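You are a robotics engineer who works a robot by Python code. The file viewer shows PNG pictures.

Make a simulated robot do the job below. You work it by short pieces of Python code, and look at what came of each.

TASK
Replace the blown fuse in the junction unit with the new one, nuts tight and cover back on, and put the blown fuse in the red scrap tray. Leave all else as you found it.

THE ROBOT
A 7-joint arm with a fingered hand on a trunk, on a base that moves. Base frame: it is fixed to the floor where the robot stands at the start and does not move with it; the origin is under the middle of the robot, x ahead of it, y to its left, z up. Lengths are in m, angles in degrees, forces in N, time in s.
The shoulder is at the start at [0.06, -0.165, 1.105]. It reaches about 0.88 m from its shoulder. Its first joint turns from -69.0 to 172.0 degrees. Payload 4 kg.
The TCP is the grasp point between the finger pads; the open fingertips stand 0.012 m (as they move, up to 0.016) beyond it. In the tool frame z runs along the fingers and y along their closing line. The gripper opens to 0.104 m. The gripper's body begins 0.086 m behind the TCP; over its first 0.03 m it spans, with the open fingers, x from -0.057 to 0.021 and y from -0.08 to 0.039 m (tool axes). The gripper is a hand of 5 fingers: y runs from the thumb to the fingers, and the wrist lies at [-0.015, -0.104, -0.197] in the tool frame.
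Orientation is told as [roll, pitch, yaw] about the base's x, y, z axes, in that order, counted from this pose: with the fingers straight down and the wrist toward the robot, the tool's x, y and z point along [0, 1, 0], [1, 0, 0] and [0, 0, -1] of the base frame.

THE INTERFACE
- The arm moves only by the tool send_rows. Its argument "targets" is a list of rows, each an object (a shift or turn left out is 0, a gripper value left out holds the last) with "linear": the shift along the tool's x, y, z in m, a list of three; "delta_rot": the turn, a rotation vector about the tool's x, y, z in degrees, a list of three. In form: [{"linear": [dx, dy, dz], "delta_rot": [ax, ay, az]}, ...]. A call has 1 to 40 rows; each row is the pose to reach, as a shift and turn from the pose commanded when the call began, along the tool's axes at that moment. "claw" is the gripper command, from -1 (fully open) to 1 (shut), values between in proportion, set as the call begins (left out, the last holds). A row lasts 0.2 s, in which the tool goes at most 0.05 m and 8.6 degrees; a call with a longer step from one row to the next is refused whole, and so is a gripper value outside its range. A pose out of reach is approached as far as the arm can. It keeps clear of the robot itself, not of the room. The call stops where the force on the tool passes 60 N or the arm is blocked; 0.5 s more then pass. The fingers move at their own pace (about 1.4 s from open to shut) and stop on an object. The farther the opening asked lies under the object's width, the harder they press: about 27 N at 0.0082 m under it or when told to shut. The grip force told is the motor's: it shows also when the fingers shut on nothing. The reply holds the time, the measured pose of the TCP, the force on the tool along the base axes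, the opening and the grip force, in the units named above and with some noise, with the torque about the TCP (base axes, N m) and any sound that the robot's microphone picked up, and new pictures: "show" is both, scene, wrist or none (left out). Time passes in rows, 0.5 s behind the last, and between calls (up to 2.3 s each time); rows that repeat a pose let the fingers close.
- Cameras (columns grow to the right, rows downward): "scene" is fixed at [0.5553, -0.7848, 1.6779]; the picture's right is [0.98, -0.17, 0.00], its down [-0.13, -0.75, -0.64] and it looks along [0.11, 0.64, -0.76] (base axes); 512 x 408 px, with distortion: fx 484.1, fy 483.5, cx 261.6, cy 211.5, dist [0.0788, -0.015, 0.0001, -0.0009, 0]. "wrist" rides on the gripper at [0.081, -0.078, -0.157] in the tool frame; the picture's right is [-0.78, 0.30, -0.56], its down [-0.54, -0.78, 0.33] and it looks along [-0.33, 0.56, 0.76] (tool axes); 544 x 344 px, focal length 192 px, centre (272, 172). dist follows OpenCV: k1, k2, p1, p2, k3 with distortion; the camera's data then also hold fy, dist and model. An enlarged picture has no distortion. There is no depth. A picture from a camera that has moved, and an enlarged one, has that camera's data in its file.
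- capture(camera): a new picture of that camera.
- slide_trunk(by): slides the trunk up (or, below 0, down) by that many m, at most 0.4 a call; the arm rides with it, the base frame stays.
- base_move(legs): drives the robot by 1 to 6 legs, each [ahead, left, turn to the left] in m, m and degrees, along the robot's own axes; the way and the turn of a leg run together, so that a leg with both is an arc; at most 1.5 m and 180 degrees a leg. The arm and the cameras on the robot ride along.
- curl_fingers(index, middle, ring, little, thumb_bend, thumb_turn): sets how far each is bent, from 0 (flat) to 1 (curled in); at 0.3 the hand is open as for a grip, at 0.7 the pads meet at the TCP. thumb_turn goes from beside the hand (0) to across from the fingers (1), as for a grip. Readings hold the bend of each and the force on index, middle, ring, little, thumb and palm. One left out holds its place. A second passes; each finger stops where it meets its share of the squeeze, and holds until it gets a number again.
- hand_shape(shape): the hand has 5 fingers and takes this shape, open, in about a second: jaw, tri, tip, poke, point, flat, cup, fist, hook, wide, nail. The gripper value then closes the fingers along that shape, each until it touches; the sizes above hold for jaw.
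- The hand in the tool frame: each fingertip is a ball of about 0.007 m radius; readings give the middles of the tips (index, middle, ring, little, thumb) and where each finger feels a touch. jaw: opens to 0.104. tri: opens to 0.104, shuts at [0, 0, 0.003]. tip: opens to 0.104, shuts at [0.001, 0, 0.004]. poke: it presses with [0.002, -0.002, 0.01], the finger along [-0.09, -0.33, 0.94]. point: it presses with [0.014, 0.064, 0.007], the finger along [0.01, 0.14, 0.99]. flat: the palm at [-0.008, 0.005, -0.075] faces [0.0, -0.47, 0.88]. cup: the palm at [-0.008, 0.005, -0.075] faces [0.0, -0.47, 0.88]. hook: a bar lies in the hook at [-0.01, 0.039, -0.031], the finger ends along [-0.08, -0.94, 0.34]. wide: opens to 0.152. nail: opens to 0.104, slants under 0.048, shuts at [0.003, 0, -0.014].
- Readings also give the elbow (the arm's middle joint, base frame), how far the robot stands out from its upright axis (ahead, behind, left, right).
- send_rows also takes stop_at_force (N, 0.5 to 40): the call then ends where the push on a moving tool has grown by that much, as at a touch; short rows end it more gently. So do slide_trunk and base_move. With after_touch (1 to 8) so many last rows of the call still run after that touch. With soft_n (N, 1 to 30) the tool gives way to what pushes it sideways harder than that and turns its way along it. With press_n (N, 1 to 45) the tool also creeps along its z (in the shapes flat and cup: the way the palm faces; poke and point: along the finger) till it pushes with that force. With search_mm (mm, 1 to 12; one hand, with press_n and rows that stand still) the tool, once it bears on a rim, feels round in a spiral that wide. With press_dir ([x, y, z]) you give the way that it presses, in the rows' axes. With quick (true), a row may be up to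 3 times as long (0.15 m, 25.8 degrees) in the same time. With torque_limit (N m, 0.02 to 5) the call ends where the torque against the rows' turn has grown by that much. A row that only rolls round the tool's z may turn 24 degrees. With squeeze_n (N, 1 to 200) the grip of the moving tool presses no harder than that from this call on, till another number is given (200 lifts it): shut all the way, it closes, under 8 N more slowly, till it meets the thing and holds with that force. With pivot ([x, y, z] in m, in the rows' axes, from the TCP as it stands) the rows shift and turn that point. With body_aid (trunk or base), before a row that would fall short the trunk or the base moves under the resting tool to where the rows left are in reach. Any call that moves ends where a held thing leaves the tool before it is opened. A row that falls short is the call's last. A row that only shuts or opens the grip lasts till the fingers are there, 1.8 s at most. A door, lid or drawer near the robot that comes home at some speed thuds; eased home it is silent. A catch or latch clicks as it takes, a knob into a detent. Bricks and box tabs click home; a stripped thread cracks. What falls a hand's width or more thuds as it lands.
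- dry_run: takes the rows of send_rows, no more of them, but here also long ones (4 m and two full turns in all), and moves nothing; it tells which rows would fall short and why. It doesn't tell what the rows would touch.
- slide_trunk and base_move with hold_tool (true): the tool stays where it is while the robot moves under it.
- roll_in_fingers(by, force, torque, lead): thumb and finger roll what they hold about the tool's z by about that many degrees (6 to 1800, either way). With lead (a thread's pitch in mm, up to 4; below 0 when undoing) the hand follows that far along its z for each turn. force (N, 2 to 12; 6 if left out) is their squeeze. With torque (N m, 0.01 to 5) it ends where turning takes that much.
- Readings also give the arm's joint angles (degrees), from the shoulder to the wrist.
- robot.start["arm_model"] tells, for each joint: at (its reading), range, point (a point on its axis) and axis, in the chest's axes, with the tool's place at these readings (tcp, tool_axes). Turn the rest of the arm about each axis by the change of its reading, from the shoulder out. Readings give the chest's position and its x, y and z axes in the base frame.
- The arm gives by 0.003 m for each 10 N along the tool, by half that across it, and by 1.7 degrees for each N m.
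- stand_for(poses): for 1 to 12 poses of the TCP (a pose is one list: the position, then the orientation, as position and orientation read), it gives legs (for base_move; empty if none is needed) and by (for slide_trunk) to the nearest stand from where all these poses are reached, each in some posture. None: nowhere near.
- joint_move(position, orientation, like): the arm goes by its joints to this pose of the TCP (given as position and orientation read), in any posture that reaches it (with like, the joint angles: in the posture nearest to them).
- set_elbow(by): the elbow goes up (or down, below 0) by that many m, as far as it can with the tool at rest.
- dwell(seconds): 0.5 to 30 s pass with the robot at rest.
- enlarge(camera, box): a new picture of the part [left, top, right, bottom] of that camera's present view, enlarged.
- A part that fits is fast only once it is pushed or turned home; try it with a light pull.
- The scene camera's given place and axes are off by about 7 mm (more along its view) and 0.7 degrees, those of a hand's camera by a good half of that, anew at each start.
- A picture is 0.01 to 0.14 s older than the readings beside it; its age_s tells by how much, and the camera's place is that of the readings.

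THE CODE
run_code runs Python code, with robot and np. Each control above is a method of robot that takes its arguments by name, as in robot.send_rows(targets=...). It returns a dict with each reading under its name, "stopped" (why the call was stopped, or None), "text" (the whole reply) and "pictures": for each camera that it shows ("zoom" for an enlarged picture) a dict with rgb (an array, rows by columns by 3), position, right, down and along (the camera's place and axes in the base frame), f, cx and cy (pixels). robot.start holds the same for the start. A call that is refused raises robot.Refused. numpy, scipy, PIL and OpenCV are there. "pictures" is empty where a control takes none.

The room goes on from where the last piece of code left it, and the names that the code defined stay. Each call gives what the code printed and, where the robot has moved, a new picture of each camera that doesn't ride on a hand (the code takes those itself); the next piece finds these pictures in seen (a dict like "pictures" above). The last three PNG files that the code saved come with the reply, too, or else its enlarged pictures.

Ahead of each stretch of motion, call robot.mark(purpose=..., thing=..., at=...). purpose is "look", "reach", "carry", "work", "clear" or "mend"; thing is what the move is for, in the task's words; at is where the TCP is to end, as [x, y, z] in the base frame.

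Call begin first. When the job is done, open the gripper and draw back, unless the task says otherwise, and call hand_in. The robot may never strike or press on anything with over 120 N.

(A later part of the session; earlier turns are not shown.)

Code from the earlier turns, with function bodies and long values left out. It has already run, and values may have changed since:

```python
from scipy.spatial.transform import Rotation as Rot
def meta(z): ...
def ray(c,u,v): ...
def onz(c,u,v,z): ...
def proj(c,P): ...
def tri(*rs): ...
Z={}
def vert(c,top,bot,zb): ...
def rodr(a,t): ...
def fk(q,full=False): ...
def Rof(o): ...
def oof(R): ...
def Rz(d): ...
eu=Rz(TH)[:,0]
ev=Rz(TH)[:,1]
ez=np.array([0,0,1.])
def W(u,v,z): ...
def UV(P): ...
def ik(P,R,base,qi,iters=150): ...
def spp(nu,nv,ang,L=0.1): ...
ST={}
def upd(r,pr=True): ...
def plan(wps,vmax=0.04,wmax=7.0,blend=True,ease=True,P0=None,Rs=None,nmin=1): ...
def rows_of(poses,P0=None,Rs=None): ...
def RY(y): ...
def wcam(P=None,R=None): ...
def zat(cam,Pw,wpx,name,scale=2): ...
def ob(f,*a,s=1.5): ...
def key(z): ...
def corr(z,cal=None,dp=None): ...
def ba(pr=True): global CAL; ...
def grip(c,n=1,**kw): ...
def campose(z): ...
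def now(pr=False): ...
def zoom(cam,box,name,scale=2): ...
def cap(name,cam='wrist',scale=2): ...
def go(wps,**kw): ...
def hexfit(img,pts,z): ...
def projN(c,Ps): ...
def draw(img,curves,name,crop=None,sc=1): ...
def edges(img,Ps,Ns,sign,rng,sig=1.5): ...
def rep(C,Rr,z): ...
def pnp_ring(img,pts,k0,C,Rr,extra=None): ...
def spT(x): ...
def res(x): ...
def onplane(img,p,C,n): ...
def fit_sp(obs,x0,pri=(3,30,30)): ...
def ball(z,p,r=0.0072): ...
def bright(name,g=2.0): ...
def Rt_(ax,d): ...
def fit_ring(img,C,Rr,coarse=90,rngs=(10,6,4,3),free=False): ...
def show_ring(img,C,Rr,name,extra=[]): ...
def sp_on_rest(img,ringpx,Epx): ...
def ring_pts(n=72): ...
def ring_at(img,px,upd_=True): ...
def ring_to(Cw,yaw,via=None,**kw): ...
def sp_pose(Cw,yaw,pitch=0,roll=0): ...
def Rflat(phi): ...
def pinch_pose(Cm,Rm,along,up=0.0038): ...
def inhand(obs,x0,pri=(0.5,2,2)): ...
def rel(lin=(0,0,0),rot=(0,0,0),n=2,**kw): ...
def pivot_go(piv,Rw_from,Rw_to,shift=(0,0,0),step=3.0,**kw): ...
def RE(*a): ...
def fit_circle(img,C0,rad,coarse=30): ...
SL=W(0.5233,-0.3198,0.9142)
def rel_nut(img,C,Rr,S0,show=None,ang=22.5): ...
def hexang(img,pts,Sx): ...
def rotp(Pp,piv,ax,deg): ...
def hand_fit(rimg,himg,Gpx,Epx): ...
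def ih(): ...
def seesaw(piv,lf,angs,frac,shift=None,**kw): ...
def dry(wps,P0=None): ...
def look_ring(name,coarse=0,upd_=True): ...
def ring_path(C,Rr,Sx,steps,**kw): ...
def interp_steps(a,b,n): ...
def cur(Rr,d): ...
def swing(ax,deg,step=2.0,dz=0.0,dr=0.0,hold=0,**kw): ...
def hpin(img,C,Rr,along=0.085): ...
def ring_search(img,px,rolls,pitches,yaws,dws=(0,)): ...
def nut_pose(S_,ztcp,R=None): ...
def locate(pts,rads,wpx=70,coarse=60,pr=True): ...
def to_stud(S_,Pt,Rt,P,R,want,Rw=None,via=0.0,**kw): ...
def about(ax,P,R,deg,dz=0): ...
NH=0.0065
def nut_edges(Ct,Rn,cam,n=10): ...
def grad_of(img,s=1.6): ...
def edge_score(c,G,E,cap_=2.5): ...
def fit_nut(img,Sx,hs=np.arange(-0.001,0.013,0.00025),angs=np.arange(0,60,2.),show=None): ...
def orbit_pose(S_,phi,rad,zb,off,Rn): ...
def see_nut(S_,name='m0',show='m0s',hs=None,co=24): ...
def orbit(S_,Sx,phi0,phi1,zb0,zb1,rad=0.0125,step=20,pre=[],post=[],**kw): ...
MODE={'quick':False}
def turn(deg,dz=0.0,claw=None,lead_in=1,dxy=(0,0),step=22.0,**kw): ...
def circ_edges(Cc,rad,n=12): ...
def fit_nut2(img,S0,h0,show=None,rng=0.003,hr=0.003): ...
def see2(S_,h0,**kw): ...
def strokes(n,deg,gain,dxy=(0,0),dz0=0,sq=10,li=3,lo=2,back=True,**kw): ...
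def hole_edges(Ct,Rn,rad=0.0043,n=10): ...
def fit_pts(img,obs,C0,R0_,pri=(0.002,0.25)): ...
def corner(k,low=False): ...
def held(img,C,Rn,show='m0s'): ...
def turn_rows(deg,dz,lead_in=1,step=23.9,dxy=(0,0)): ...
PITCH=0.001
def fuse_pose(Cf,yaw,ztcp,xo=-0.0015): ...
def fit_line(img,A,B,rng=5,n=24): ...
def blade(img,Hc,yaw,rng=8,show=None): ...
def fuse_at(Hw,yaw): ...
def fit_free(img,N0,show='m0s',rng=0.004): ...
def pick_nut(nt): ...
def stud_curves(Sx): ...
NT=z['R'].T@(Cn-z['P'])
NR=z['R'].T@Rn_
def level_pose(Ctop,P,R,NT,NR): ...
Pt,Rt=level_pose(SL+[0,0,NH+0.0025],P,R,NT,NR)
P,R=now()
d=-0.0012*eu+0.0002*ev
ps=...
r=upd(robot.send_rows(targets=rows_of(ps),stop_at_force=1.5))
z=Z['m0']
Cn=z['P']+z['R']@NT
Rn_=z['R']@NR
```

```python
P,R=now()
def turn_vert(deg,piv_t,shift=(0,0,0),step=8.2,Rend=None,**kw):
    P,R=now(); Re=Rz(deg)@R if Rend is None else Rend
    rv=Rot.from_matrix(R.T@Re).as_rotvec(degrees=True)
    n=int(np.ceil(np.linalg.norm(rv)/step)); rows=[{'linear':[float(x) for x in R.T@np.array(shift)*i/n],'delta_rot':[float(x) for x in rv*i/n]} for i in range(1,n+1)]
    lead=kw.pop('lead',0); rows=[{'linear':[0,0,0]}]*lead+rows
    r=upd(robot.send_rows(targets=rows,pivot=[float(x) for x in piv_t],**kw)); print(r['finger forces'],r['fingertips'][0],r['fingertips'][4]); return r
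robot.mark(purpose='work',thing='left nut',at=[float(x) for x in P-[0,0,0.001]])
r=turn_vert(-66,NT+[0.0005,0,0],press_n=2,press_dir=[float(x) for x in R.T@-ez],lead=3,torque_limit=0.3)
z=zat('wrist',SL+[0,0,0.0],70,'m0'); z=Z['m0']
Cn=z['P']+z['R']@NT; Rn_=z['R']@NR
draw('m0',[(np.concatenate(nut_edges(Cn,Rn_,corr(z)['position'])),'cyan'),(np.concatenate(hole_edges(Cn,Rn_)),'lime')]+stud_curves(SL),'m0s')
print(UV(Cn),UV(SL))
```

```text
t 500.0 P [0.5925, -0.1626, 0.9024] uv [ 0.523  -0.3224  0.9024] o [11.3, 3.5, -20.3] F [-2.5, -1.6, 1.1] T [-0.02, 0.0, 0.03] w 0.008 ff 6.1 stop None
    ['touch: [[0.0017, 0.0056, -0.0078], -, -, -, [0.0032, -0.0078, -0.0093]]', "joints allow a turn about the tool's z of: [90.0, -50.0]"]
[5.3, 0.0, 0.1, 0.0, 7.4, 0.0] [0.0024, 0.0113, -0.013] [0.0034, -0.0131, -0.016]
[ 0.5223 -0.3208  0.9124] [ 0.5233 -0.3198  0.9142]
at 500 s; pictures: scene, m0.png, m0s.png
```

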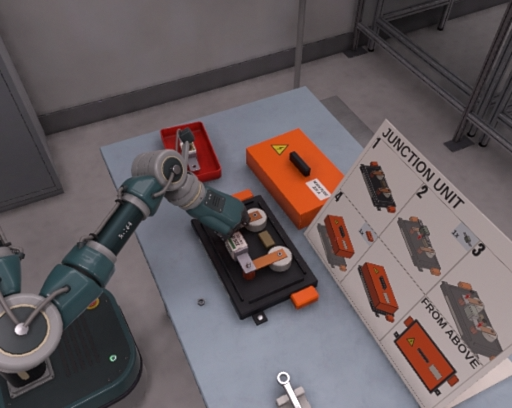

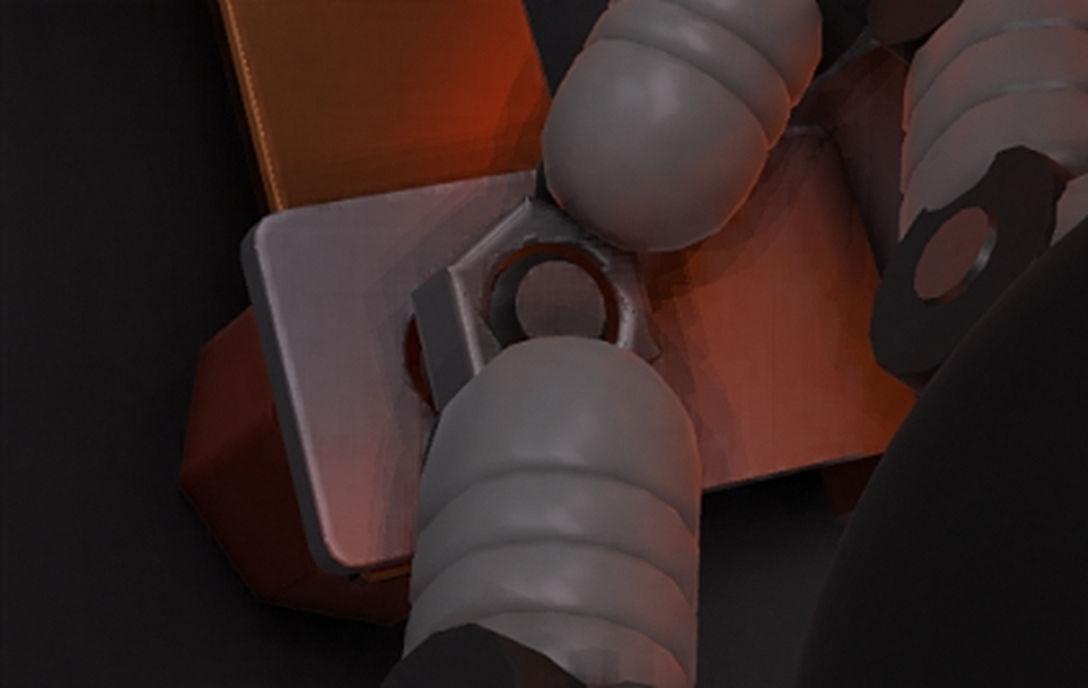

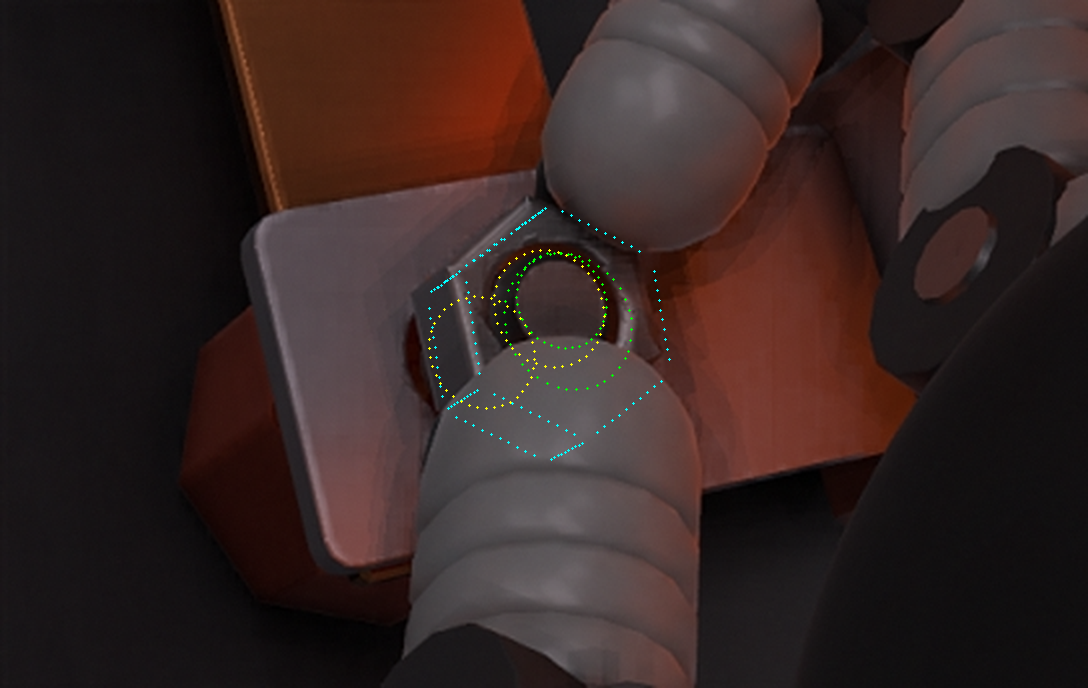

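```python
P,R=now()
Sx,rad=fit_circle('m0',SL,0.003,30); print(UV(Sx),rad)
Re=RY(45); ntar=np.array([0.003,-0.0005,-0.0125])
Pe=np.array([Sx[0],Sx[1],0.9132])-Re@ntar
piv=R.T@(np.array([Sx[0],Sx[1],0.9132])-P)
shift=Pe+Re@piv-(P+R@piv); print(piv,shift)
r=turn_vert(0,piv,shift=shift,Rend=Re,lead=2,claw=0.62,step=8.4)
out=see2(SL,0.0048)
```

```text
[ 0.5228 -0.3196  0.9142] 0.0029908300448347365
[ 0.0041 -0.0015 -0.0098] [-0.0015  0.0001 -0.0027]
t 503.3 P [0.5966, -0.1609, 0.8989] uv [ 0.5275 -0.3219  0.8989] o [0.3, -0.1, 45.3] F [-0.7, -0.7, 0.0] T [-0.02, -0.02, 0.01] w 0.02 ff 0.1 stop None
    ["joints allow a turn about the tool's z of: [150.0, -180.0]"]
[0.0, 0.0, 0.1, 0.0, 0.0, 0.0] [0.0032, 0.0182, -0.013] [0.0028, -0.0181, -0.0149]
nut corners 14.0 risen 5.00 mm (scores 26.2 32.6) axis [ 0.5235 -0.3201  0.9142] nut top in tool [ 0.0037 -0.0022 -0.0146]
at 503 s; pictures: scene, m0.png, m0s.png
```

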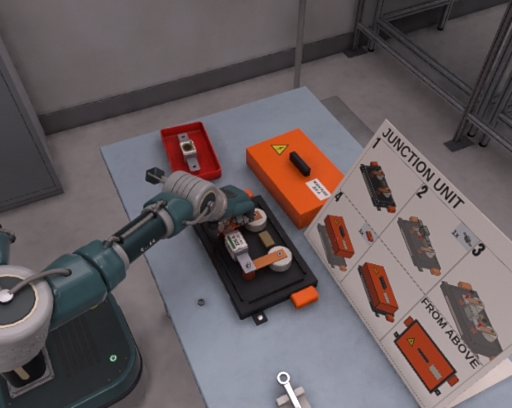

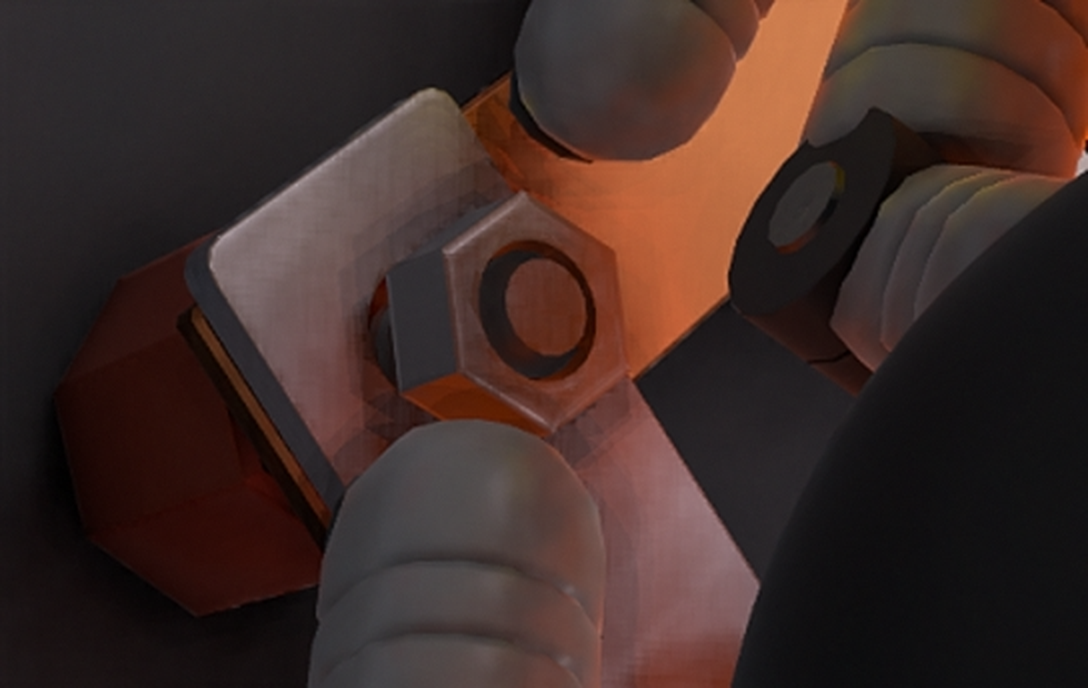

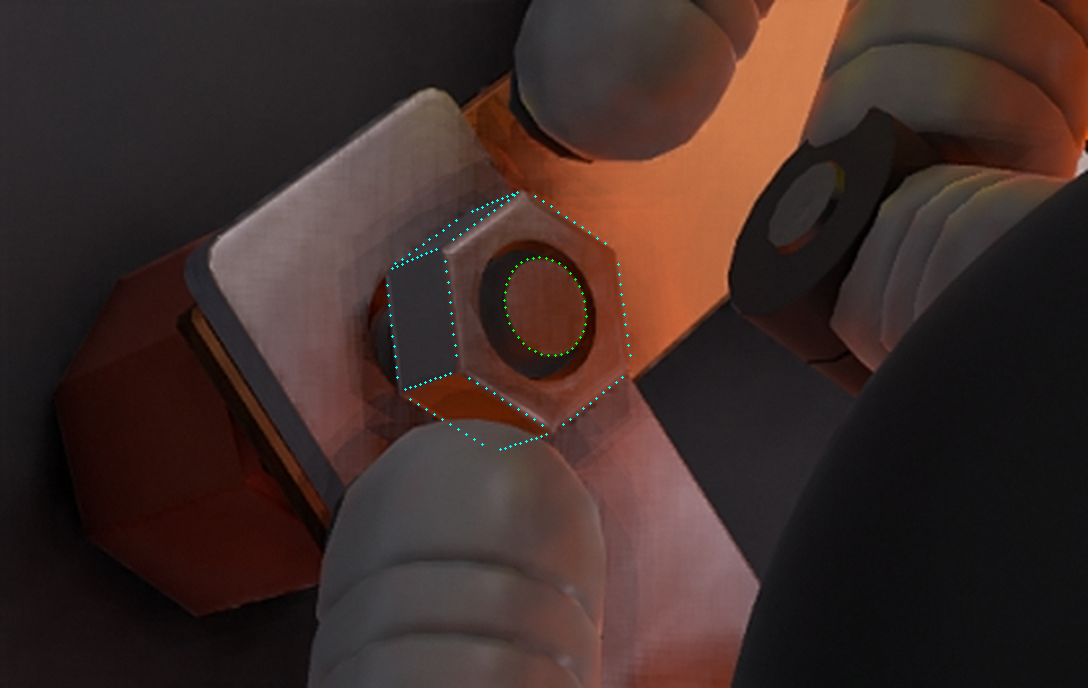

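```python
def cw(n,nt=None,tar=(0.003,-0.0005,-0.0132),deg=66,gain=60,sq=10,li=2,lo=1,back=True,g=0.7,**kw):
    P,R=now(); dw=np.zeros(3) if nt is None else R@(np.array(nt)-tar)*[g,g,1]
    for k in range(n):
        r=turn(-deg,-PITCH*gain/360,claw=1,lead_in=li,squeeze_n=sq,step=23.9,**kw)
        if r['stopped'] or r['gripper_width']<0.005: return r
        if k==n-1 and not back: return r
        dt=ST['R'].T@dw if k==0 else np.zeros(3)
        r=turn(deg,-dt[2],claw=0.62,lead_in=lo,step=23.9,dxy=dt[:2])
    return r
P,R=now()
robot.mark(purpose='work',thing='left nut',at=[float(x) for x in P])
r=cw(6,out[3],torque_limit=0.25)
out=see2(SL,0.0042)
```

```text
t504.8 yaw -21 z 0.8978 F [3.0, 1.2, -0.3] Tz 0.02 w 0.0084 ff 10.4 8.0  
t506.5 yaw 45 z 0.9014 F [0.3, 0.1, 0.2] Tz -0.01 w 0.0199 ff 0.1 0.1  
t508.0 yaw -21 z 0.9012 F [3.5, 0.9, 1.6] Tz -0.03 w 0.0099 ff 9.8 6.9  
t509.7 yaw 45 z 0.9005 F [-0.4, -0.2, 0.3] Tz 0.00 w 0.0209 ff 0.0 0.0  
t511.3 yaw -21 z 0.8996 F [0.8, -1.2, 1.9] Tz 0.00 w 0.0087 ff 7.8 7.3  
t512.6 yaw 45 z 0.9014 F [-0.4, 0.4, 0.4] Tz 0.04 w 0.0201 ff 0.0 0.0  
t514.2 yaw -21 z 0.9007 F [2.3, 1.0, 1.7] Tz 0.00 w 0.0097 ff 7.8 7.9  
t515.5 yaw 45 z 0.9004 F [-0.1, -0.1, -0.4] Tz 0.01 w 0.0204 ff 0.1 0.0  
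t517.0 yaw -21 z 0.9003 F [2.3, 0.1, 1.6] Tz -0.01 w 0.0087 ff 9.0 7.4  
t518.4 yaw 45 z 0.8985 F [-0.1, 0.0, -1.2] Tz -0.02 w 0.0199 ff 0.1 0.0  
t520.0 yaw -21 z 0.8982 F [2.8, 2.9, 0.5] Tz -0.01 w 0.0080 ff 13.0 5.9  
t521.7 yaw 45 z 0.8996 F [-0.3, 0.0, 0.7] Tz -0.05 w 0.0200 ff 0.0 0.1  
nut corners 21.3 risen 3.80 mm (scores 25.9 26.3) axis [ 0.5237 -0.3197  0.9142] nut top in tool [ 0.0035  0.0001 -0.0127]
at 522 s; pictures: scene, m0.png, m0s.png
```

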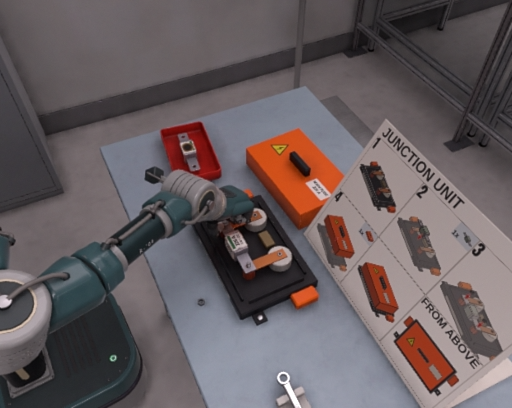

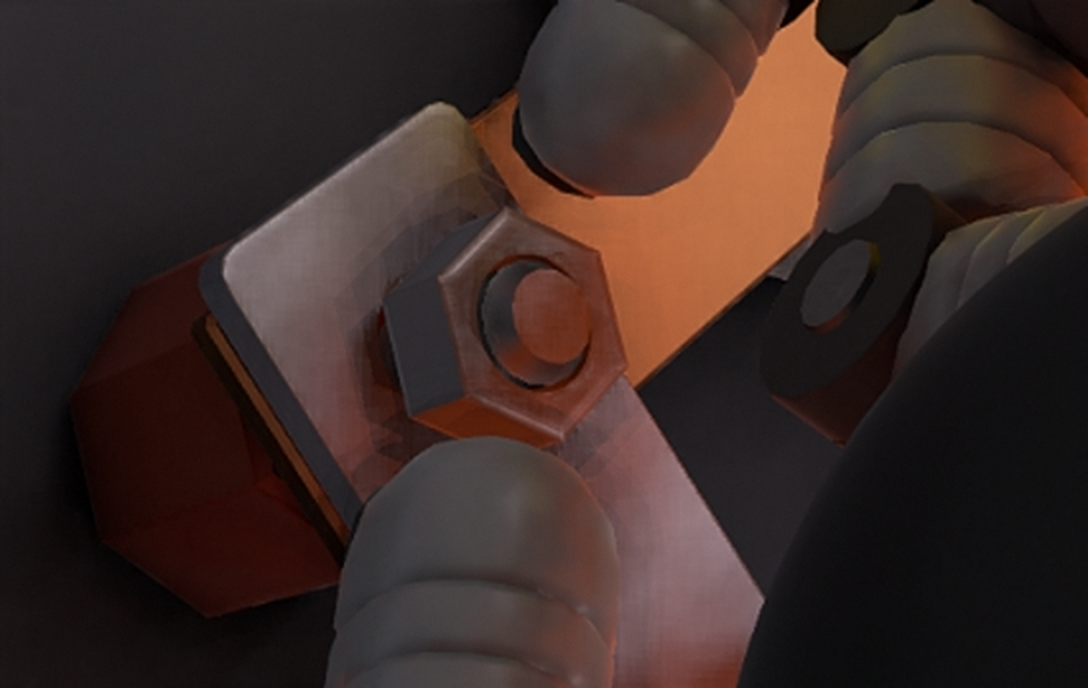

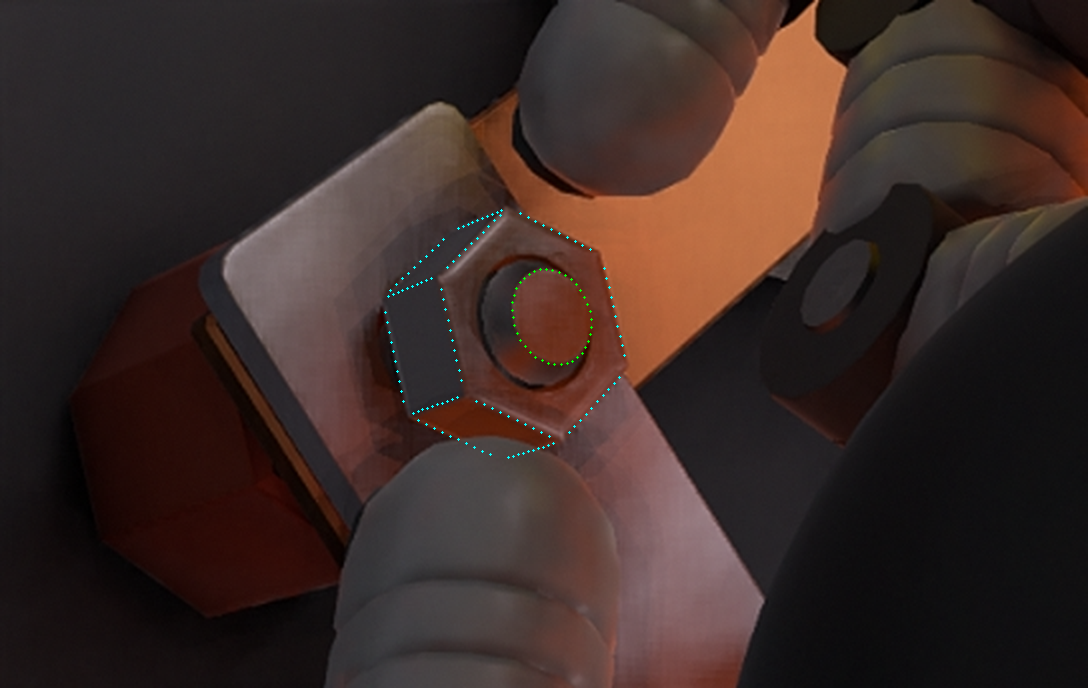

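```python
for i in range(3):
    r=cw(6,out[3],torque_limit=0.25,g=0.4)
    if r['stopped']: break
    out=see2(SL,out[2]-0.001,hr=0.0012)
```

```text
t523.4 yaw -21 z 0.8976 F [2.5, 2.2, 0.7] Tz -0.02 w 0.0076 ff 11.4 6.7  
t524.7 yaw 45 z 0.8983 F [-0.2, -0.1, 0.4] Tz 0.00 w 0.0210 ff 0.0 0.0  
t526.2 yaw -21 z 0.8985 F [2.7, 4.5, 0.6] Tz 0.03 w 0.0075 ff 12.0 7.5  
t528.3 yaw 45 z 0.8986 F [0.5, 0.6, 0.2] Tz -0.03 w 0.0210 ff 0.0 0.1  
t529.9 yaw -21 z 0.8973 F [2.2, 3.1, 0.4] Tz 0.02 w 0.0083 ff 10.7 7.8  
t531.2 yaw 45 z 0.8984 F [-0.7, -0.4, 0.5] Tz -0.01 w 0.0206 ff 0.0 0.1  
t532.8 yaw -21 z 0.8978 F [2.9, 3.9, -0.5] Tz 0.06 w 0.0081 ff 12.3 7.4  
t535.0 yaw 45 z 0.9001 F [0.4, -0.5, -0.3] Tz 0.01 w 0.0197 ff 0.0 0.0  
t536.7 yaw -21 z 0.8993 F [2.2, -0.6, 1.2] Tz 0.02 w 0.0085 ff 9.5 7.3  
t538.1 yaw 45 z 0.8974 F [-0.2, 0.4, 0.3] Tz -0.02 w 0.0207 ff 0.1 0.0  
t540.4 yaw -21 z 0.8973 F [3.0, -2.8, 3.2] Tz -0.01 w 0.0093 ff 10.3 6.7  
t543.1 yaw 45 z 0.8978 F [-0.3, -0.2, -0.7] Tz -0.03 w 0.0200 ff 0.0 0.1  
nut corners 12.7 risen 2.90 mm (scores 26.7 17.4) axis [ 0.5231 -0.3206  0.9142] nut top in tool [ 0.0031 -0.0009 -0.0149]
t544.7 yaw -21 z 0.8962 F [2.1, 0.9, 0.4] Tz -0.02 w 0.0086 ff 10.1 7.1  
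t546.0 yaw 45 z 0.8982 F [-0.3, -0.7, 0.1] Tz 0.01 w 0.0192 ff 0.0 0.0  
t547.6 yaw -21 z 0.8987 F [2.3, -0.2, 2.0] Tz -0.04 w 0.0083 ff 9.3 7.2  
t549.1 yaw 45 z 0.8975 F [0.3, -0.7, -0.4] Tz 0.01 w 0.0203 ff 0.0 0.0  
t550.7 yaw -21 z 0.8989 F [0.8, 0.9, 0.9] Tz 0.01 w 0.0095 ff 8.8 7.9  
t552.0 yaw 45 z 0.8971 F [-0.1, -0.5, -0.6] Tz 0.01 w 0.0199 ff 0.0 0.1  
t553.6 yaw -21 z 0.8994 F [0.1, -2.3, 2.5] Tz -0.01 w 0.0090 ff 9.6 8.1  
t555.0 yaw 45 z 0.8974 F [0.0, 0.2, 0.0] Tz 0.02 w 0.0207 ff 0.0 0.0  
t556.7 yaw -21 z 0.8993 F [0.9, -0.4, 2.8] Tz -0.01 w 0.0098 ff 8.0 7.8  
t558.0 yaw 45 z 0.8964 F [0.0, 0.7, 0.1] Tz 0.00 w 0.0204 ff 0.1 0.1  
t559.6 yaw -21 z 0.8968 F [2.6, 0.9, 0.1] Tz 0.02 w 0.0084 ff 8.7 7.1  
t561.0 yaw 45 z 0.8964 F [-0.5, -0.6, -0.1] Tz -0.01 w 0.0196 ff 0.1 0.0  
nut corners 10.6 risen 1.70 mm (scores 23.5 22.6) axis [ 0.5235 -0.3201  0.9142] nut top in tool [ 0.0021 -0.0005 -0.0122]
t562.6 yaw -21 z 0.8978 F [1.5, -0.2, 1.6] Tz 0.03 w 0.0083 ff 9.4 8.0  
t563.9 yaw 45 z 0.8957 F [-0.4, 0.3, 0.3] Tz -0.02 w 0.0200 ff 0.0 0.0  
t565.5 yaw -21 z 0.8971 F [1.9, 1.8, 0.8] Tz 0.03 w 0.0074 ff 19.6 7.7  
t567.0 yaw 45 z 0.8951 F [0.6, -0.1, 0.3] Tz 0.01 w 0.0218 ff 0.1 0.0  
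t568.7 yaw -21 z 0.8962 F [0.3, -1.4, -0.2] Tz 0.00 w 0.0113 ff 8.2 6.4  
t570.1 yaw 45 z 0.8964 F [-0.6, 0.1, 0.5] Tz -0.02 w 0.0190 ff 0.0 0.0  
t571.6 yaw -21 z 0.8960 F [-0.4, -0.7, 0.5] Tz 0.03 w 0.0086 ff 9.6 8.1  
t573.0 yaw 45 z 0.8956 F [0.1, 0.4, 0.0] Tz -0.03 w 0.0196 ff 0.1 0.1  
t574.6 yaw -21 z 0.8963 F [1.2, 2.0, 2.6] Tz 0.02 w 0.0102 ff 9.0 8.3  
t576.1 yaw 45 z 0.8976 F [0.1, 0.2, 0.1] Tz -0.05 w 0.0189 ff 0.0 0.1  
t577.6 yaw -21 z 0.8955 F [0.3, -1.7, 3.2] Tz -0.01 w 0.0085 ff 8.4 7.5  
t579.0 yaw 45 z 0.8954 F [-0.4, 1.1, 1.0] Tz 0.01 w 0.0201 ff 0.4 0.0  
nut corners 4.7 risen 0.70 mm (scores 25.3 24.4) axis [ 0.5235 -0.3208  0.9142] nut top in tool [ 0.0023 -0.0006 -0.0142]
at 579 s; pictures: scene, m0.png, m0s.png
```

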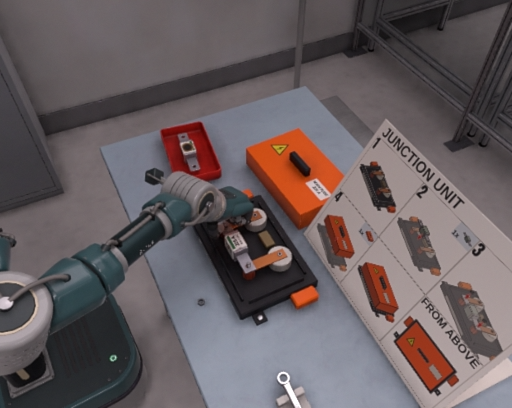

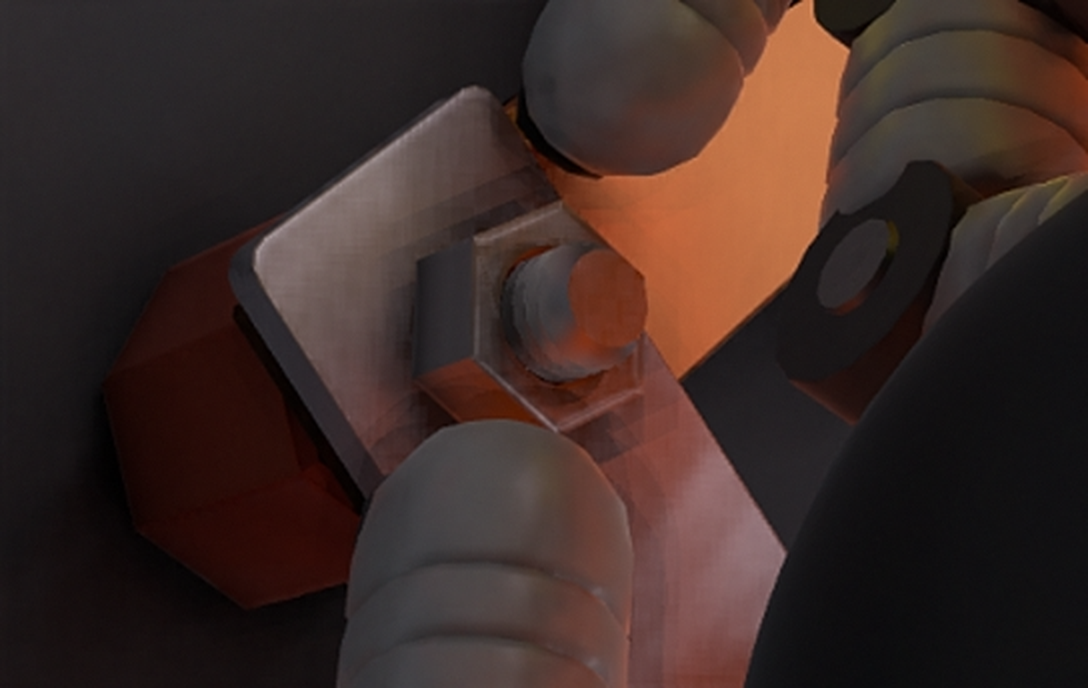

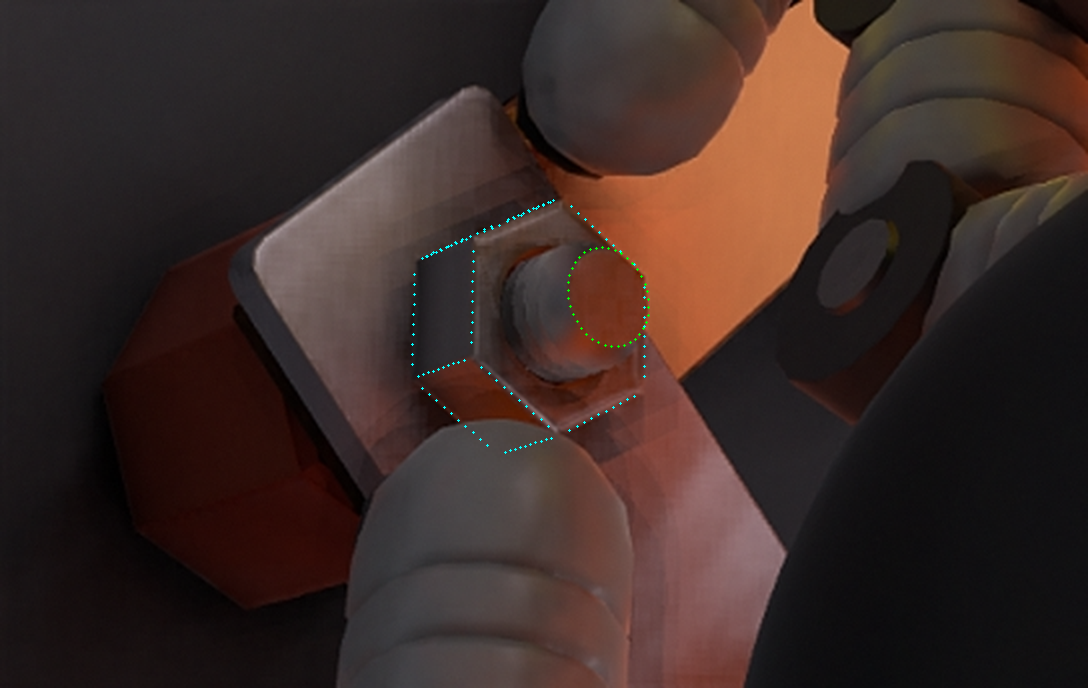

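```python
for i in range(4):
    r=cw(1,out[3] if i==0 else None,tar=(0.003,-0.0005,-0.0134),gain=20,torque_limit=0.25,g=0.4)
    if r['stopped']: break
    out=see2(SL,max(0,out[2]-0.00017),hr=0.0008)
    if not (2<out[1]<20): break
```

```text
t580.5 yaw -21 z 0.8967 F [2.2, -0.1, 1.6] Tz 0.01 w 0.0086 ff 8.9 6.8  
t582.1 yaw 45 z 0.8964 F [-0.1, -0.8, -0.1] Tz 0.02 w 0.0190 ff 0.6 0.1  
nut corners 11.4 risen 0.53 mm (scores 23.4 24.5) axis [ 0.5246 -0.3205  0.9142] nut top in tool [ 0.0023  0.0005 -0.0113]
t583.6 yaw -21 z 0.8970 F [0.3, 0.9, 0.1] Tz 0.01 w 0.0104 ff 6.4 7.7  
t585.0 yaw 45 z 0.8967 F [0.3, 0.9, -0.4] Tz 0.02 w 0.0197 ff 0.1 0.0  
nut corners 16.7 risen 0.26 mm (scores 20.1 24.4) axis [ 0.5244 -0.3197  0.9142] nut top in tool [ 0.0022 -0.0009 -0.0124]
t586.5 yaw -21 z 0.8973 F [1.9, 0.0, 2.3] Tz 0.05 w 0.0084 ff 9.4 7.9  
t588.1 yaw 45 z 0.8961 F [0.0, -0.5, -0.7] Tz 0.00 w 0.0204 ff 0.0 0.0  
nut corners 16.7 risen 0.40 mm (scores 22.0 24.3) axis [ 0.5245 -0.3196  0.9142] nut top in tool [ 0.0023 -0.0006 -0.0128]
t589.7 yaw -21 z 0.8957 F [1.0, -0.9, 4.3] Tz 0.06 w 0.0093 ff 9.0 9.3  
t591.1 yaw 45 z 0.8966 F [0.2, -0.1, 0.1] Tz 0.01 w 0.0200 ff 0.1 0.0  
nut corners 12.7 risen 0.10 mm (scores 19.2 26.3) axis [ 0.5228 -0.32    0.9142] nut top in tool [ 0.0022 -0.0012 -0.0121]
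at 591 s; pictures: scene, m0.png, m0s.png
```

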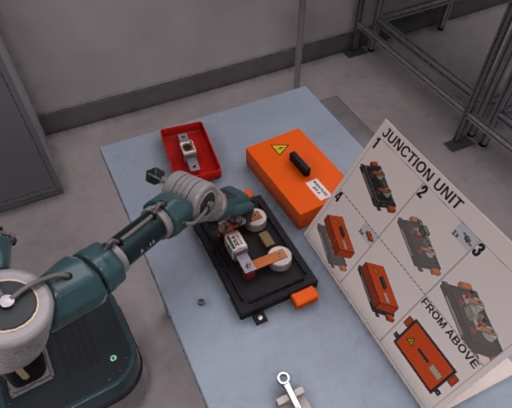

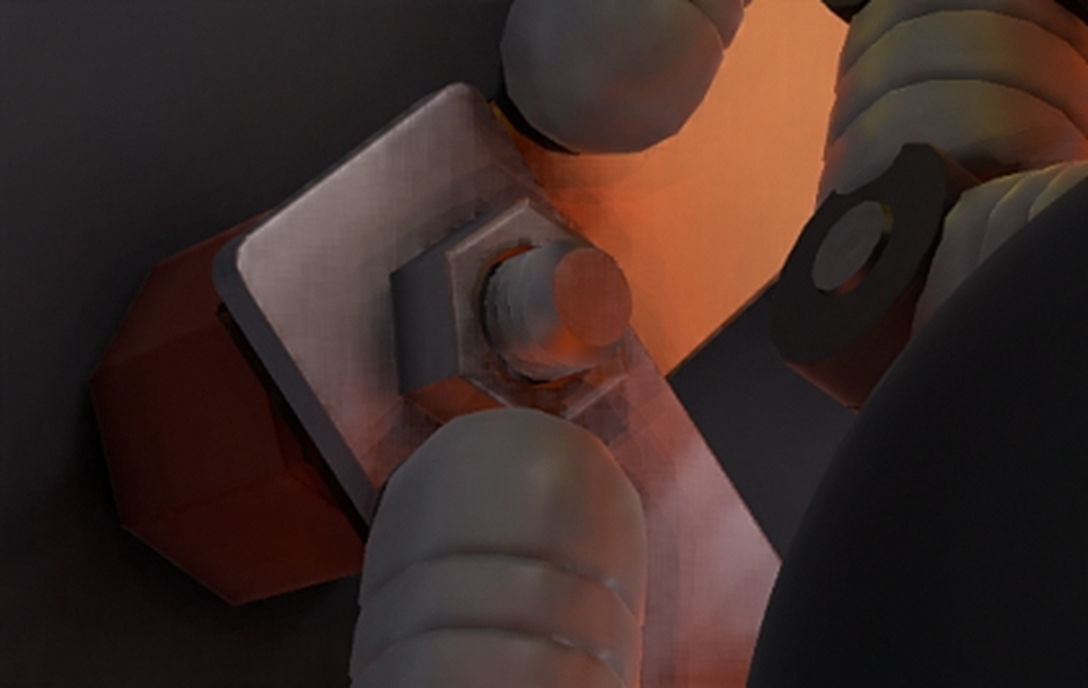

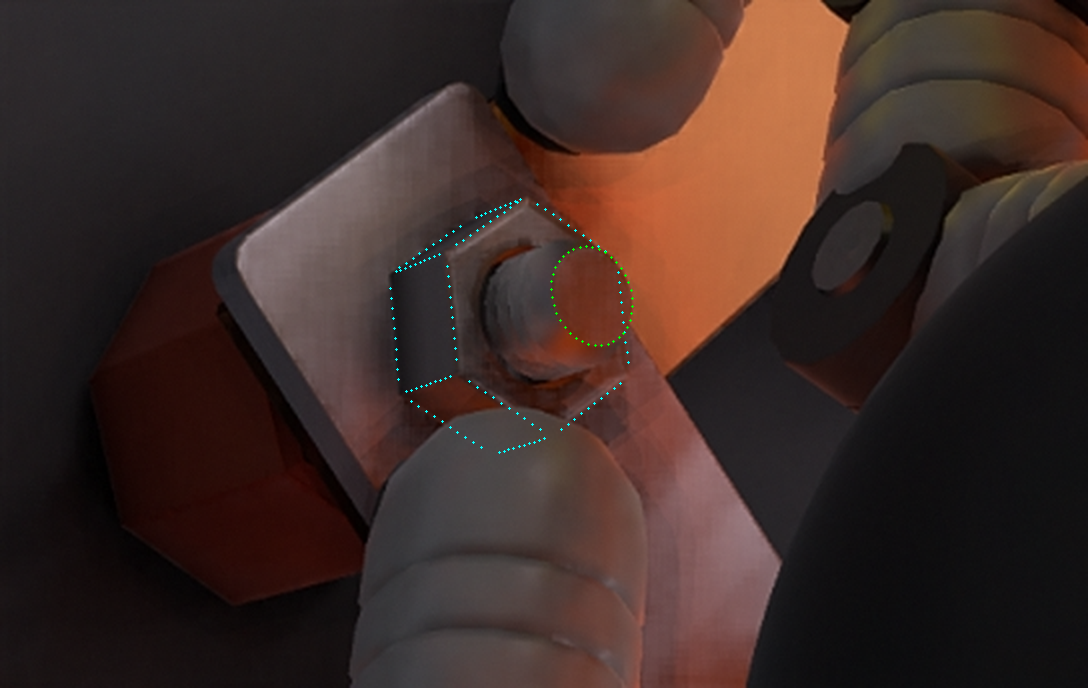

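```python
r=cw(1,None,gain=20,torque_limit=0.12,back=False)
print(r['torque'],r['finger forces'],r['fingertips'][0],r['fingertips'][4])
out=see2(SL,0.0,hr=0.0008)
```

```text
t592.6 yaw -21 z 0.8969 F [0.9, -1.4, 1.3] Tz 0.03 w 0.0088 ff 8.2 8.1  
[0.01, 0.01, 0.03] [8.2, 0.0, 0.0, 0.2, 8.1, 0.0] [0.0022, 0.0097, -0.0141] [0.0022, -0.0126, -0.0161]
nut corners 7.3 risen 0.00 mm (scores 17.9 25.3) axis [ 0.5237 -0.3209  0.9142] nut top in tool [ 0.0036 -0.0009 -0.0108]
at 593 s; pictures: scene, m0.png, m0s.png
```

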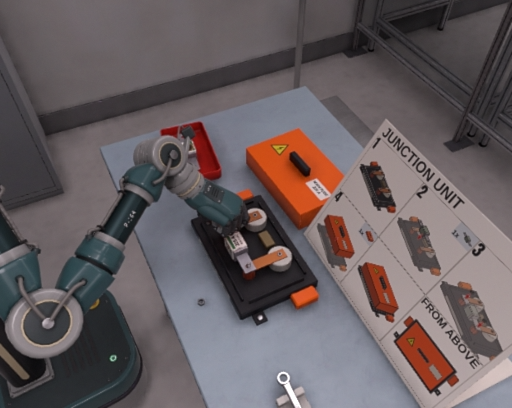

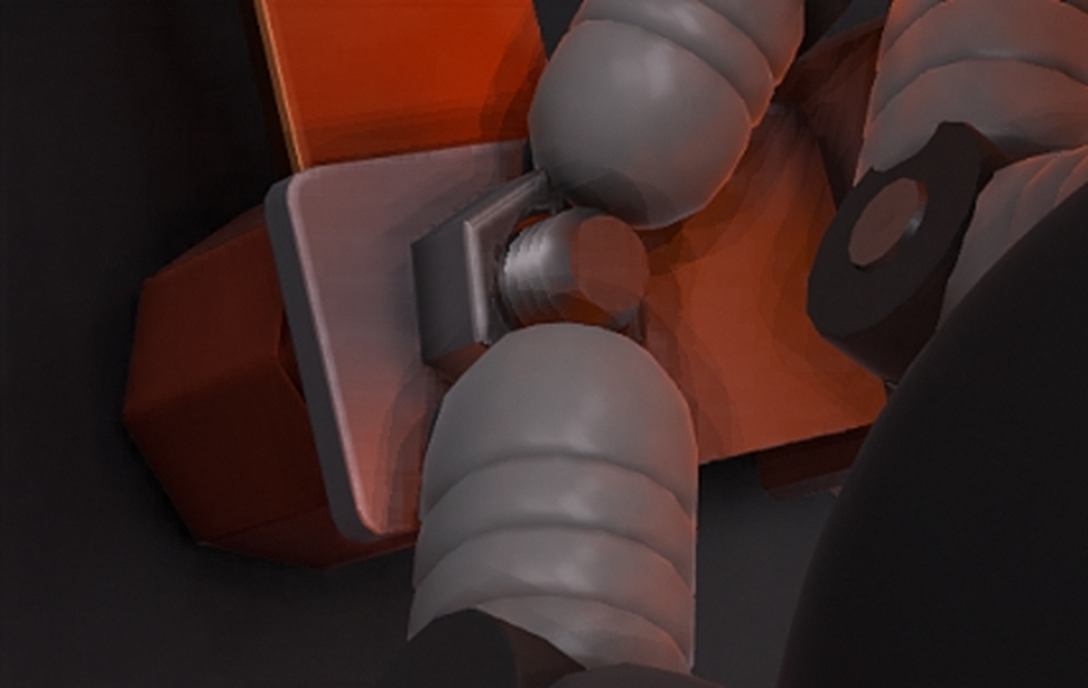

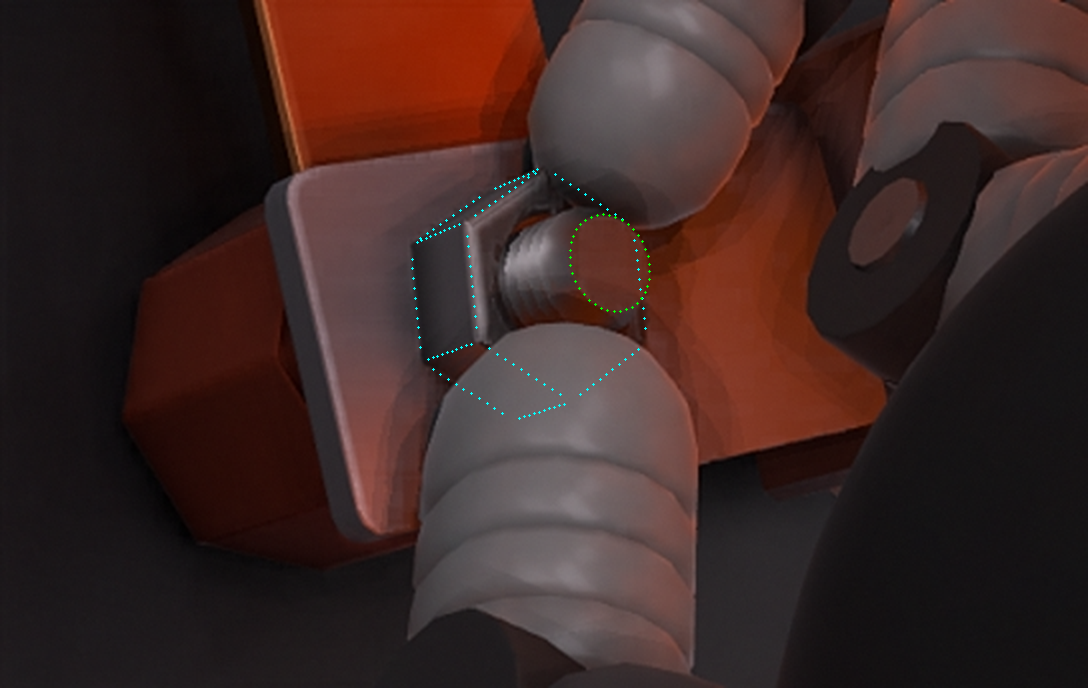

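```python
r=turn(66,-0.0008,claw=0.62,lead_in=1,step=23.9)
r=turn(-30,0,claw=1,lead_in=2,squeeze_n=12,step=23.9,torque_limit=0.15)
print(r['torque'],r['finger forces'],r['fingertips'][0],r['fingertips'][4])
out=see2(SL,0.0,hr=0.0008)
```

```text
t594.0 yaw 45 z 0.8937 F [0.6, -0.4, 2.5] Tz -0.01 w 0.0209 ff 2.0 0.0  
t595.4 yaw 15 z 0.8965 F [0.9, 1.3, 0.2] Tz 0.03 w 0.0101 ff 8.7 7.1  
[0.0, -0.01, 0.03] [8.7, 0.1, 0.0, 0.0, 7.1, 0.0] [0.0042, 0.0119, -0.0144] [0.0034, -0.0128, -0.0149]
nut corners 54.7 risen 0.20 mm (scores 16.6 21.7) axis [ 0.5232 -0.3208  0.9142] nut top in tool [ 0.0027 -0.001  -0.0133]
at 595 s; pictures: scene, m0.png, m0s.png
```

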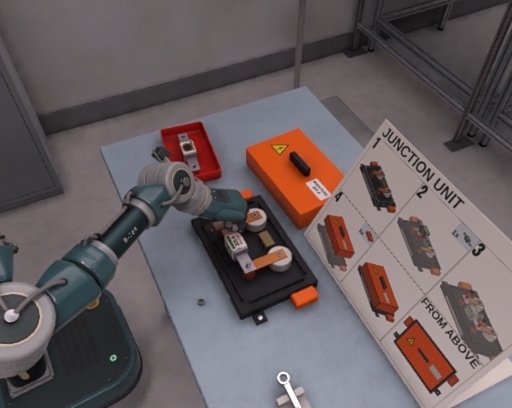

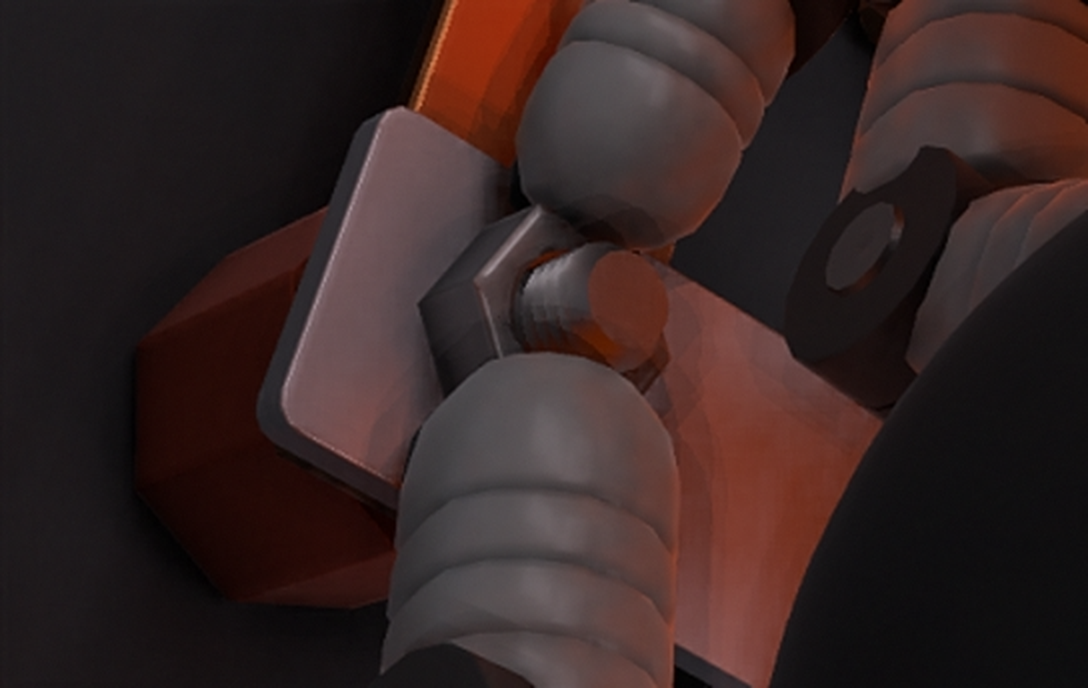

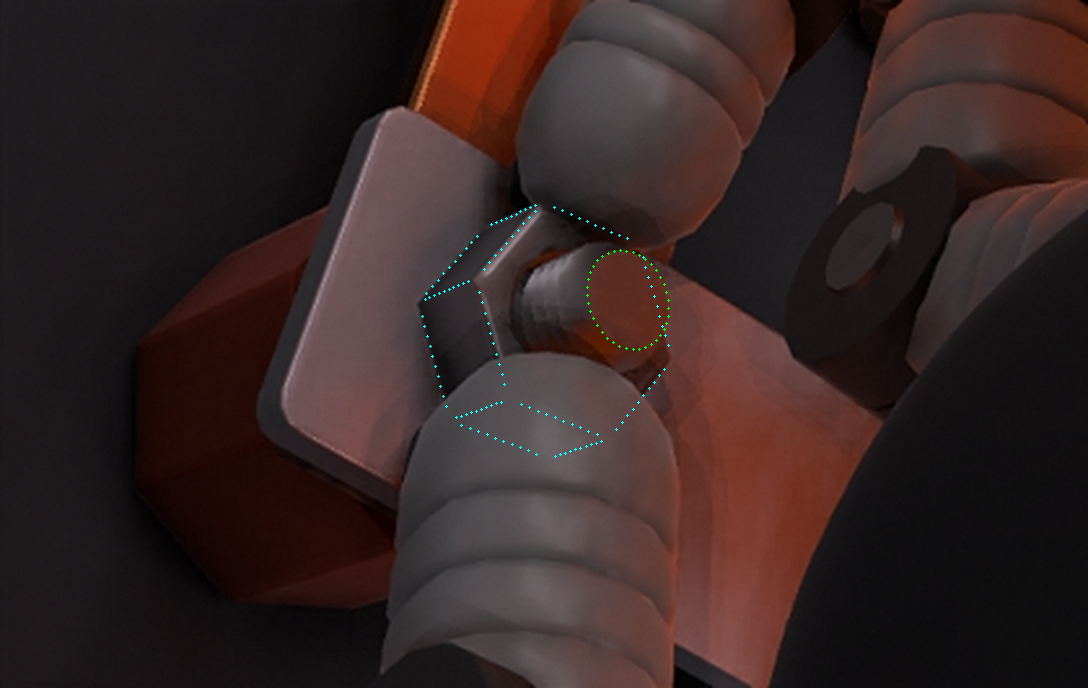

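```python
r=turn(-22,0,claw=1,lead_in=0,step=23.9,torque_limit=0.15)
print(r['torque'],r['finger forces'],r['fingertips'][0],r['fingertips'][4])
out=see2(SL,0.0,hr=0.0008)
```

```text
t596.2 yaw -7 z 0.8961 F [1.3, 1.7, 0.5] Tz 0.08 w 0.0083 ff 12.9 11.8  
[-0.01, -0.01, 0.08] [12.9, 0.0, 0.0, 0.1, 11.8, 0.0] [0.0041, 0.0114, -0.0133] [0.002, -0.0124, -0.0147]
nut corners 46.0 risen 0.10 mm (scores 15.6 22.4) axis [ 0.5237 -0.3209  0.9142] nut top in tool [ 0.0029 -0.0009 -0.0117]
at 596 s; pictures: scene, m0.png, m0s.png
```

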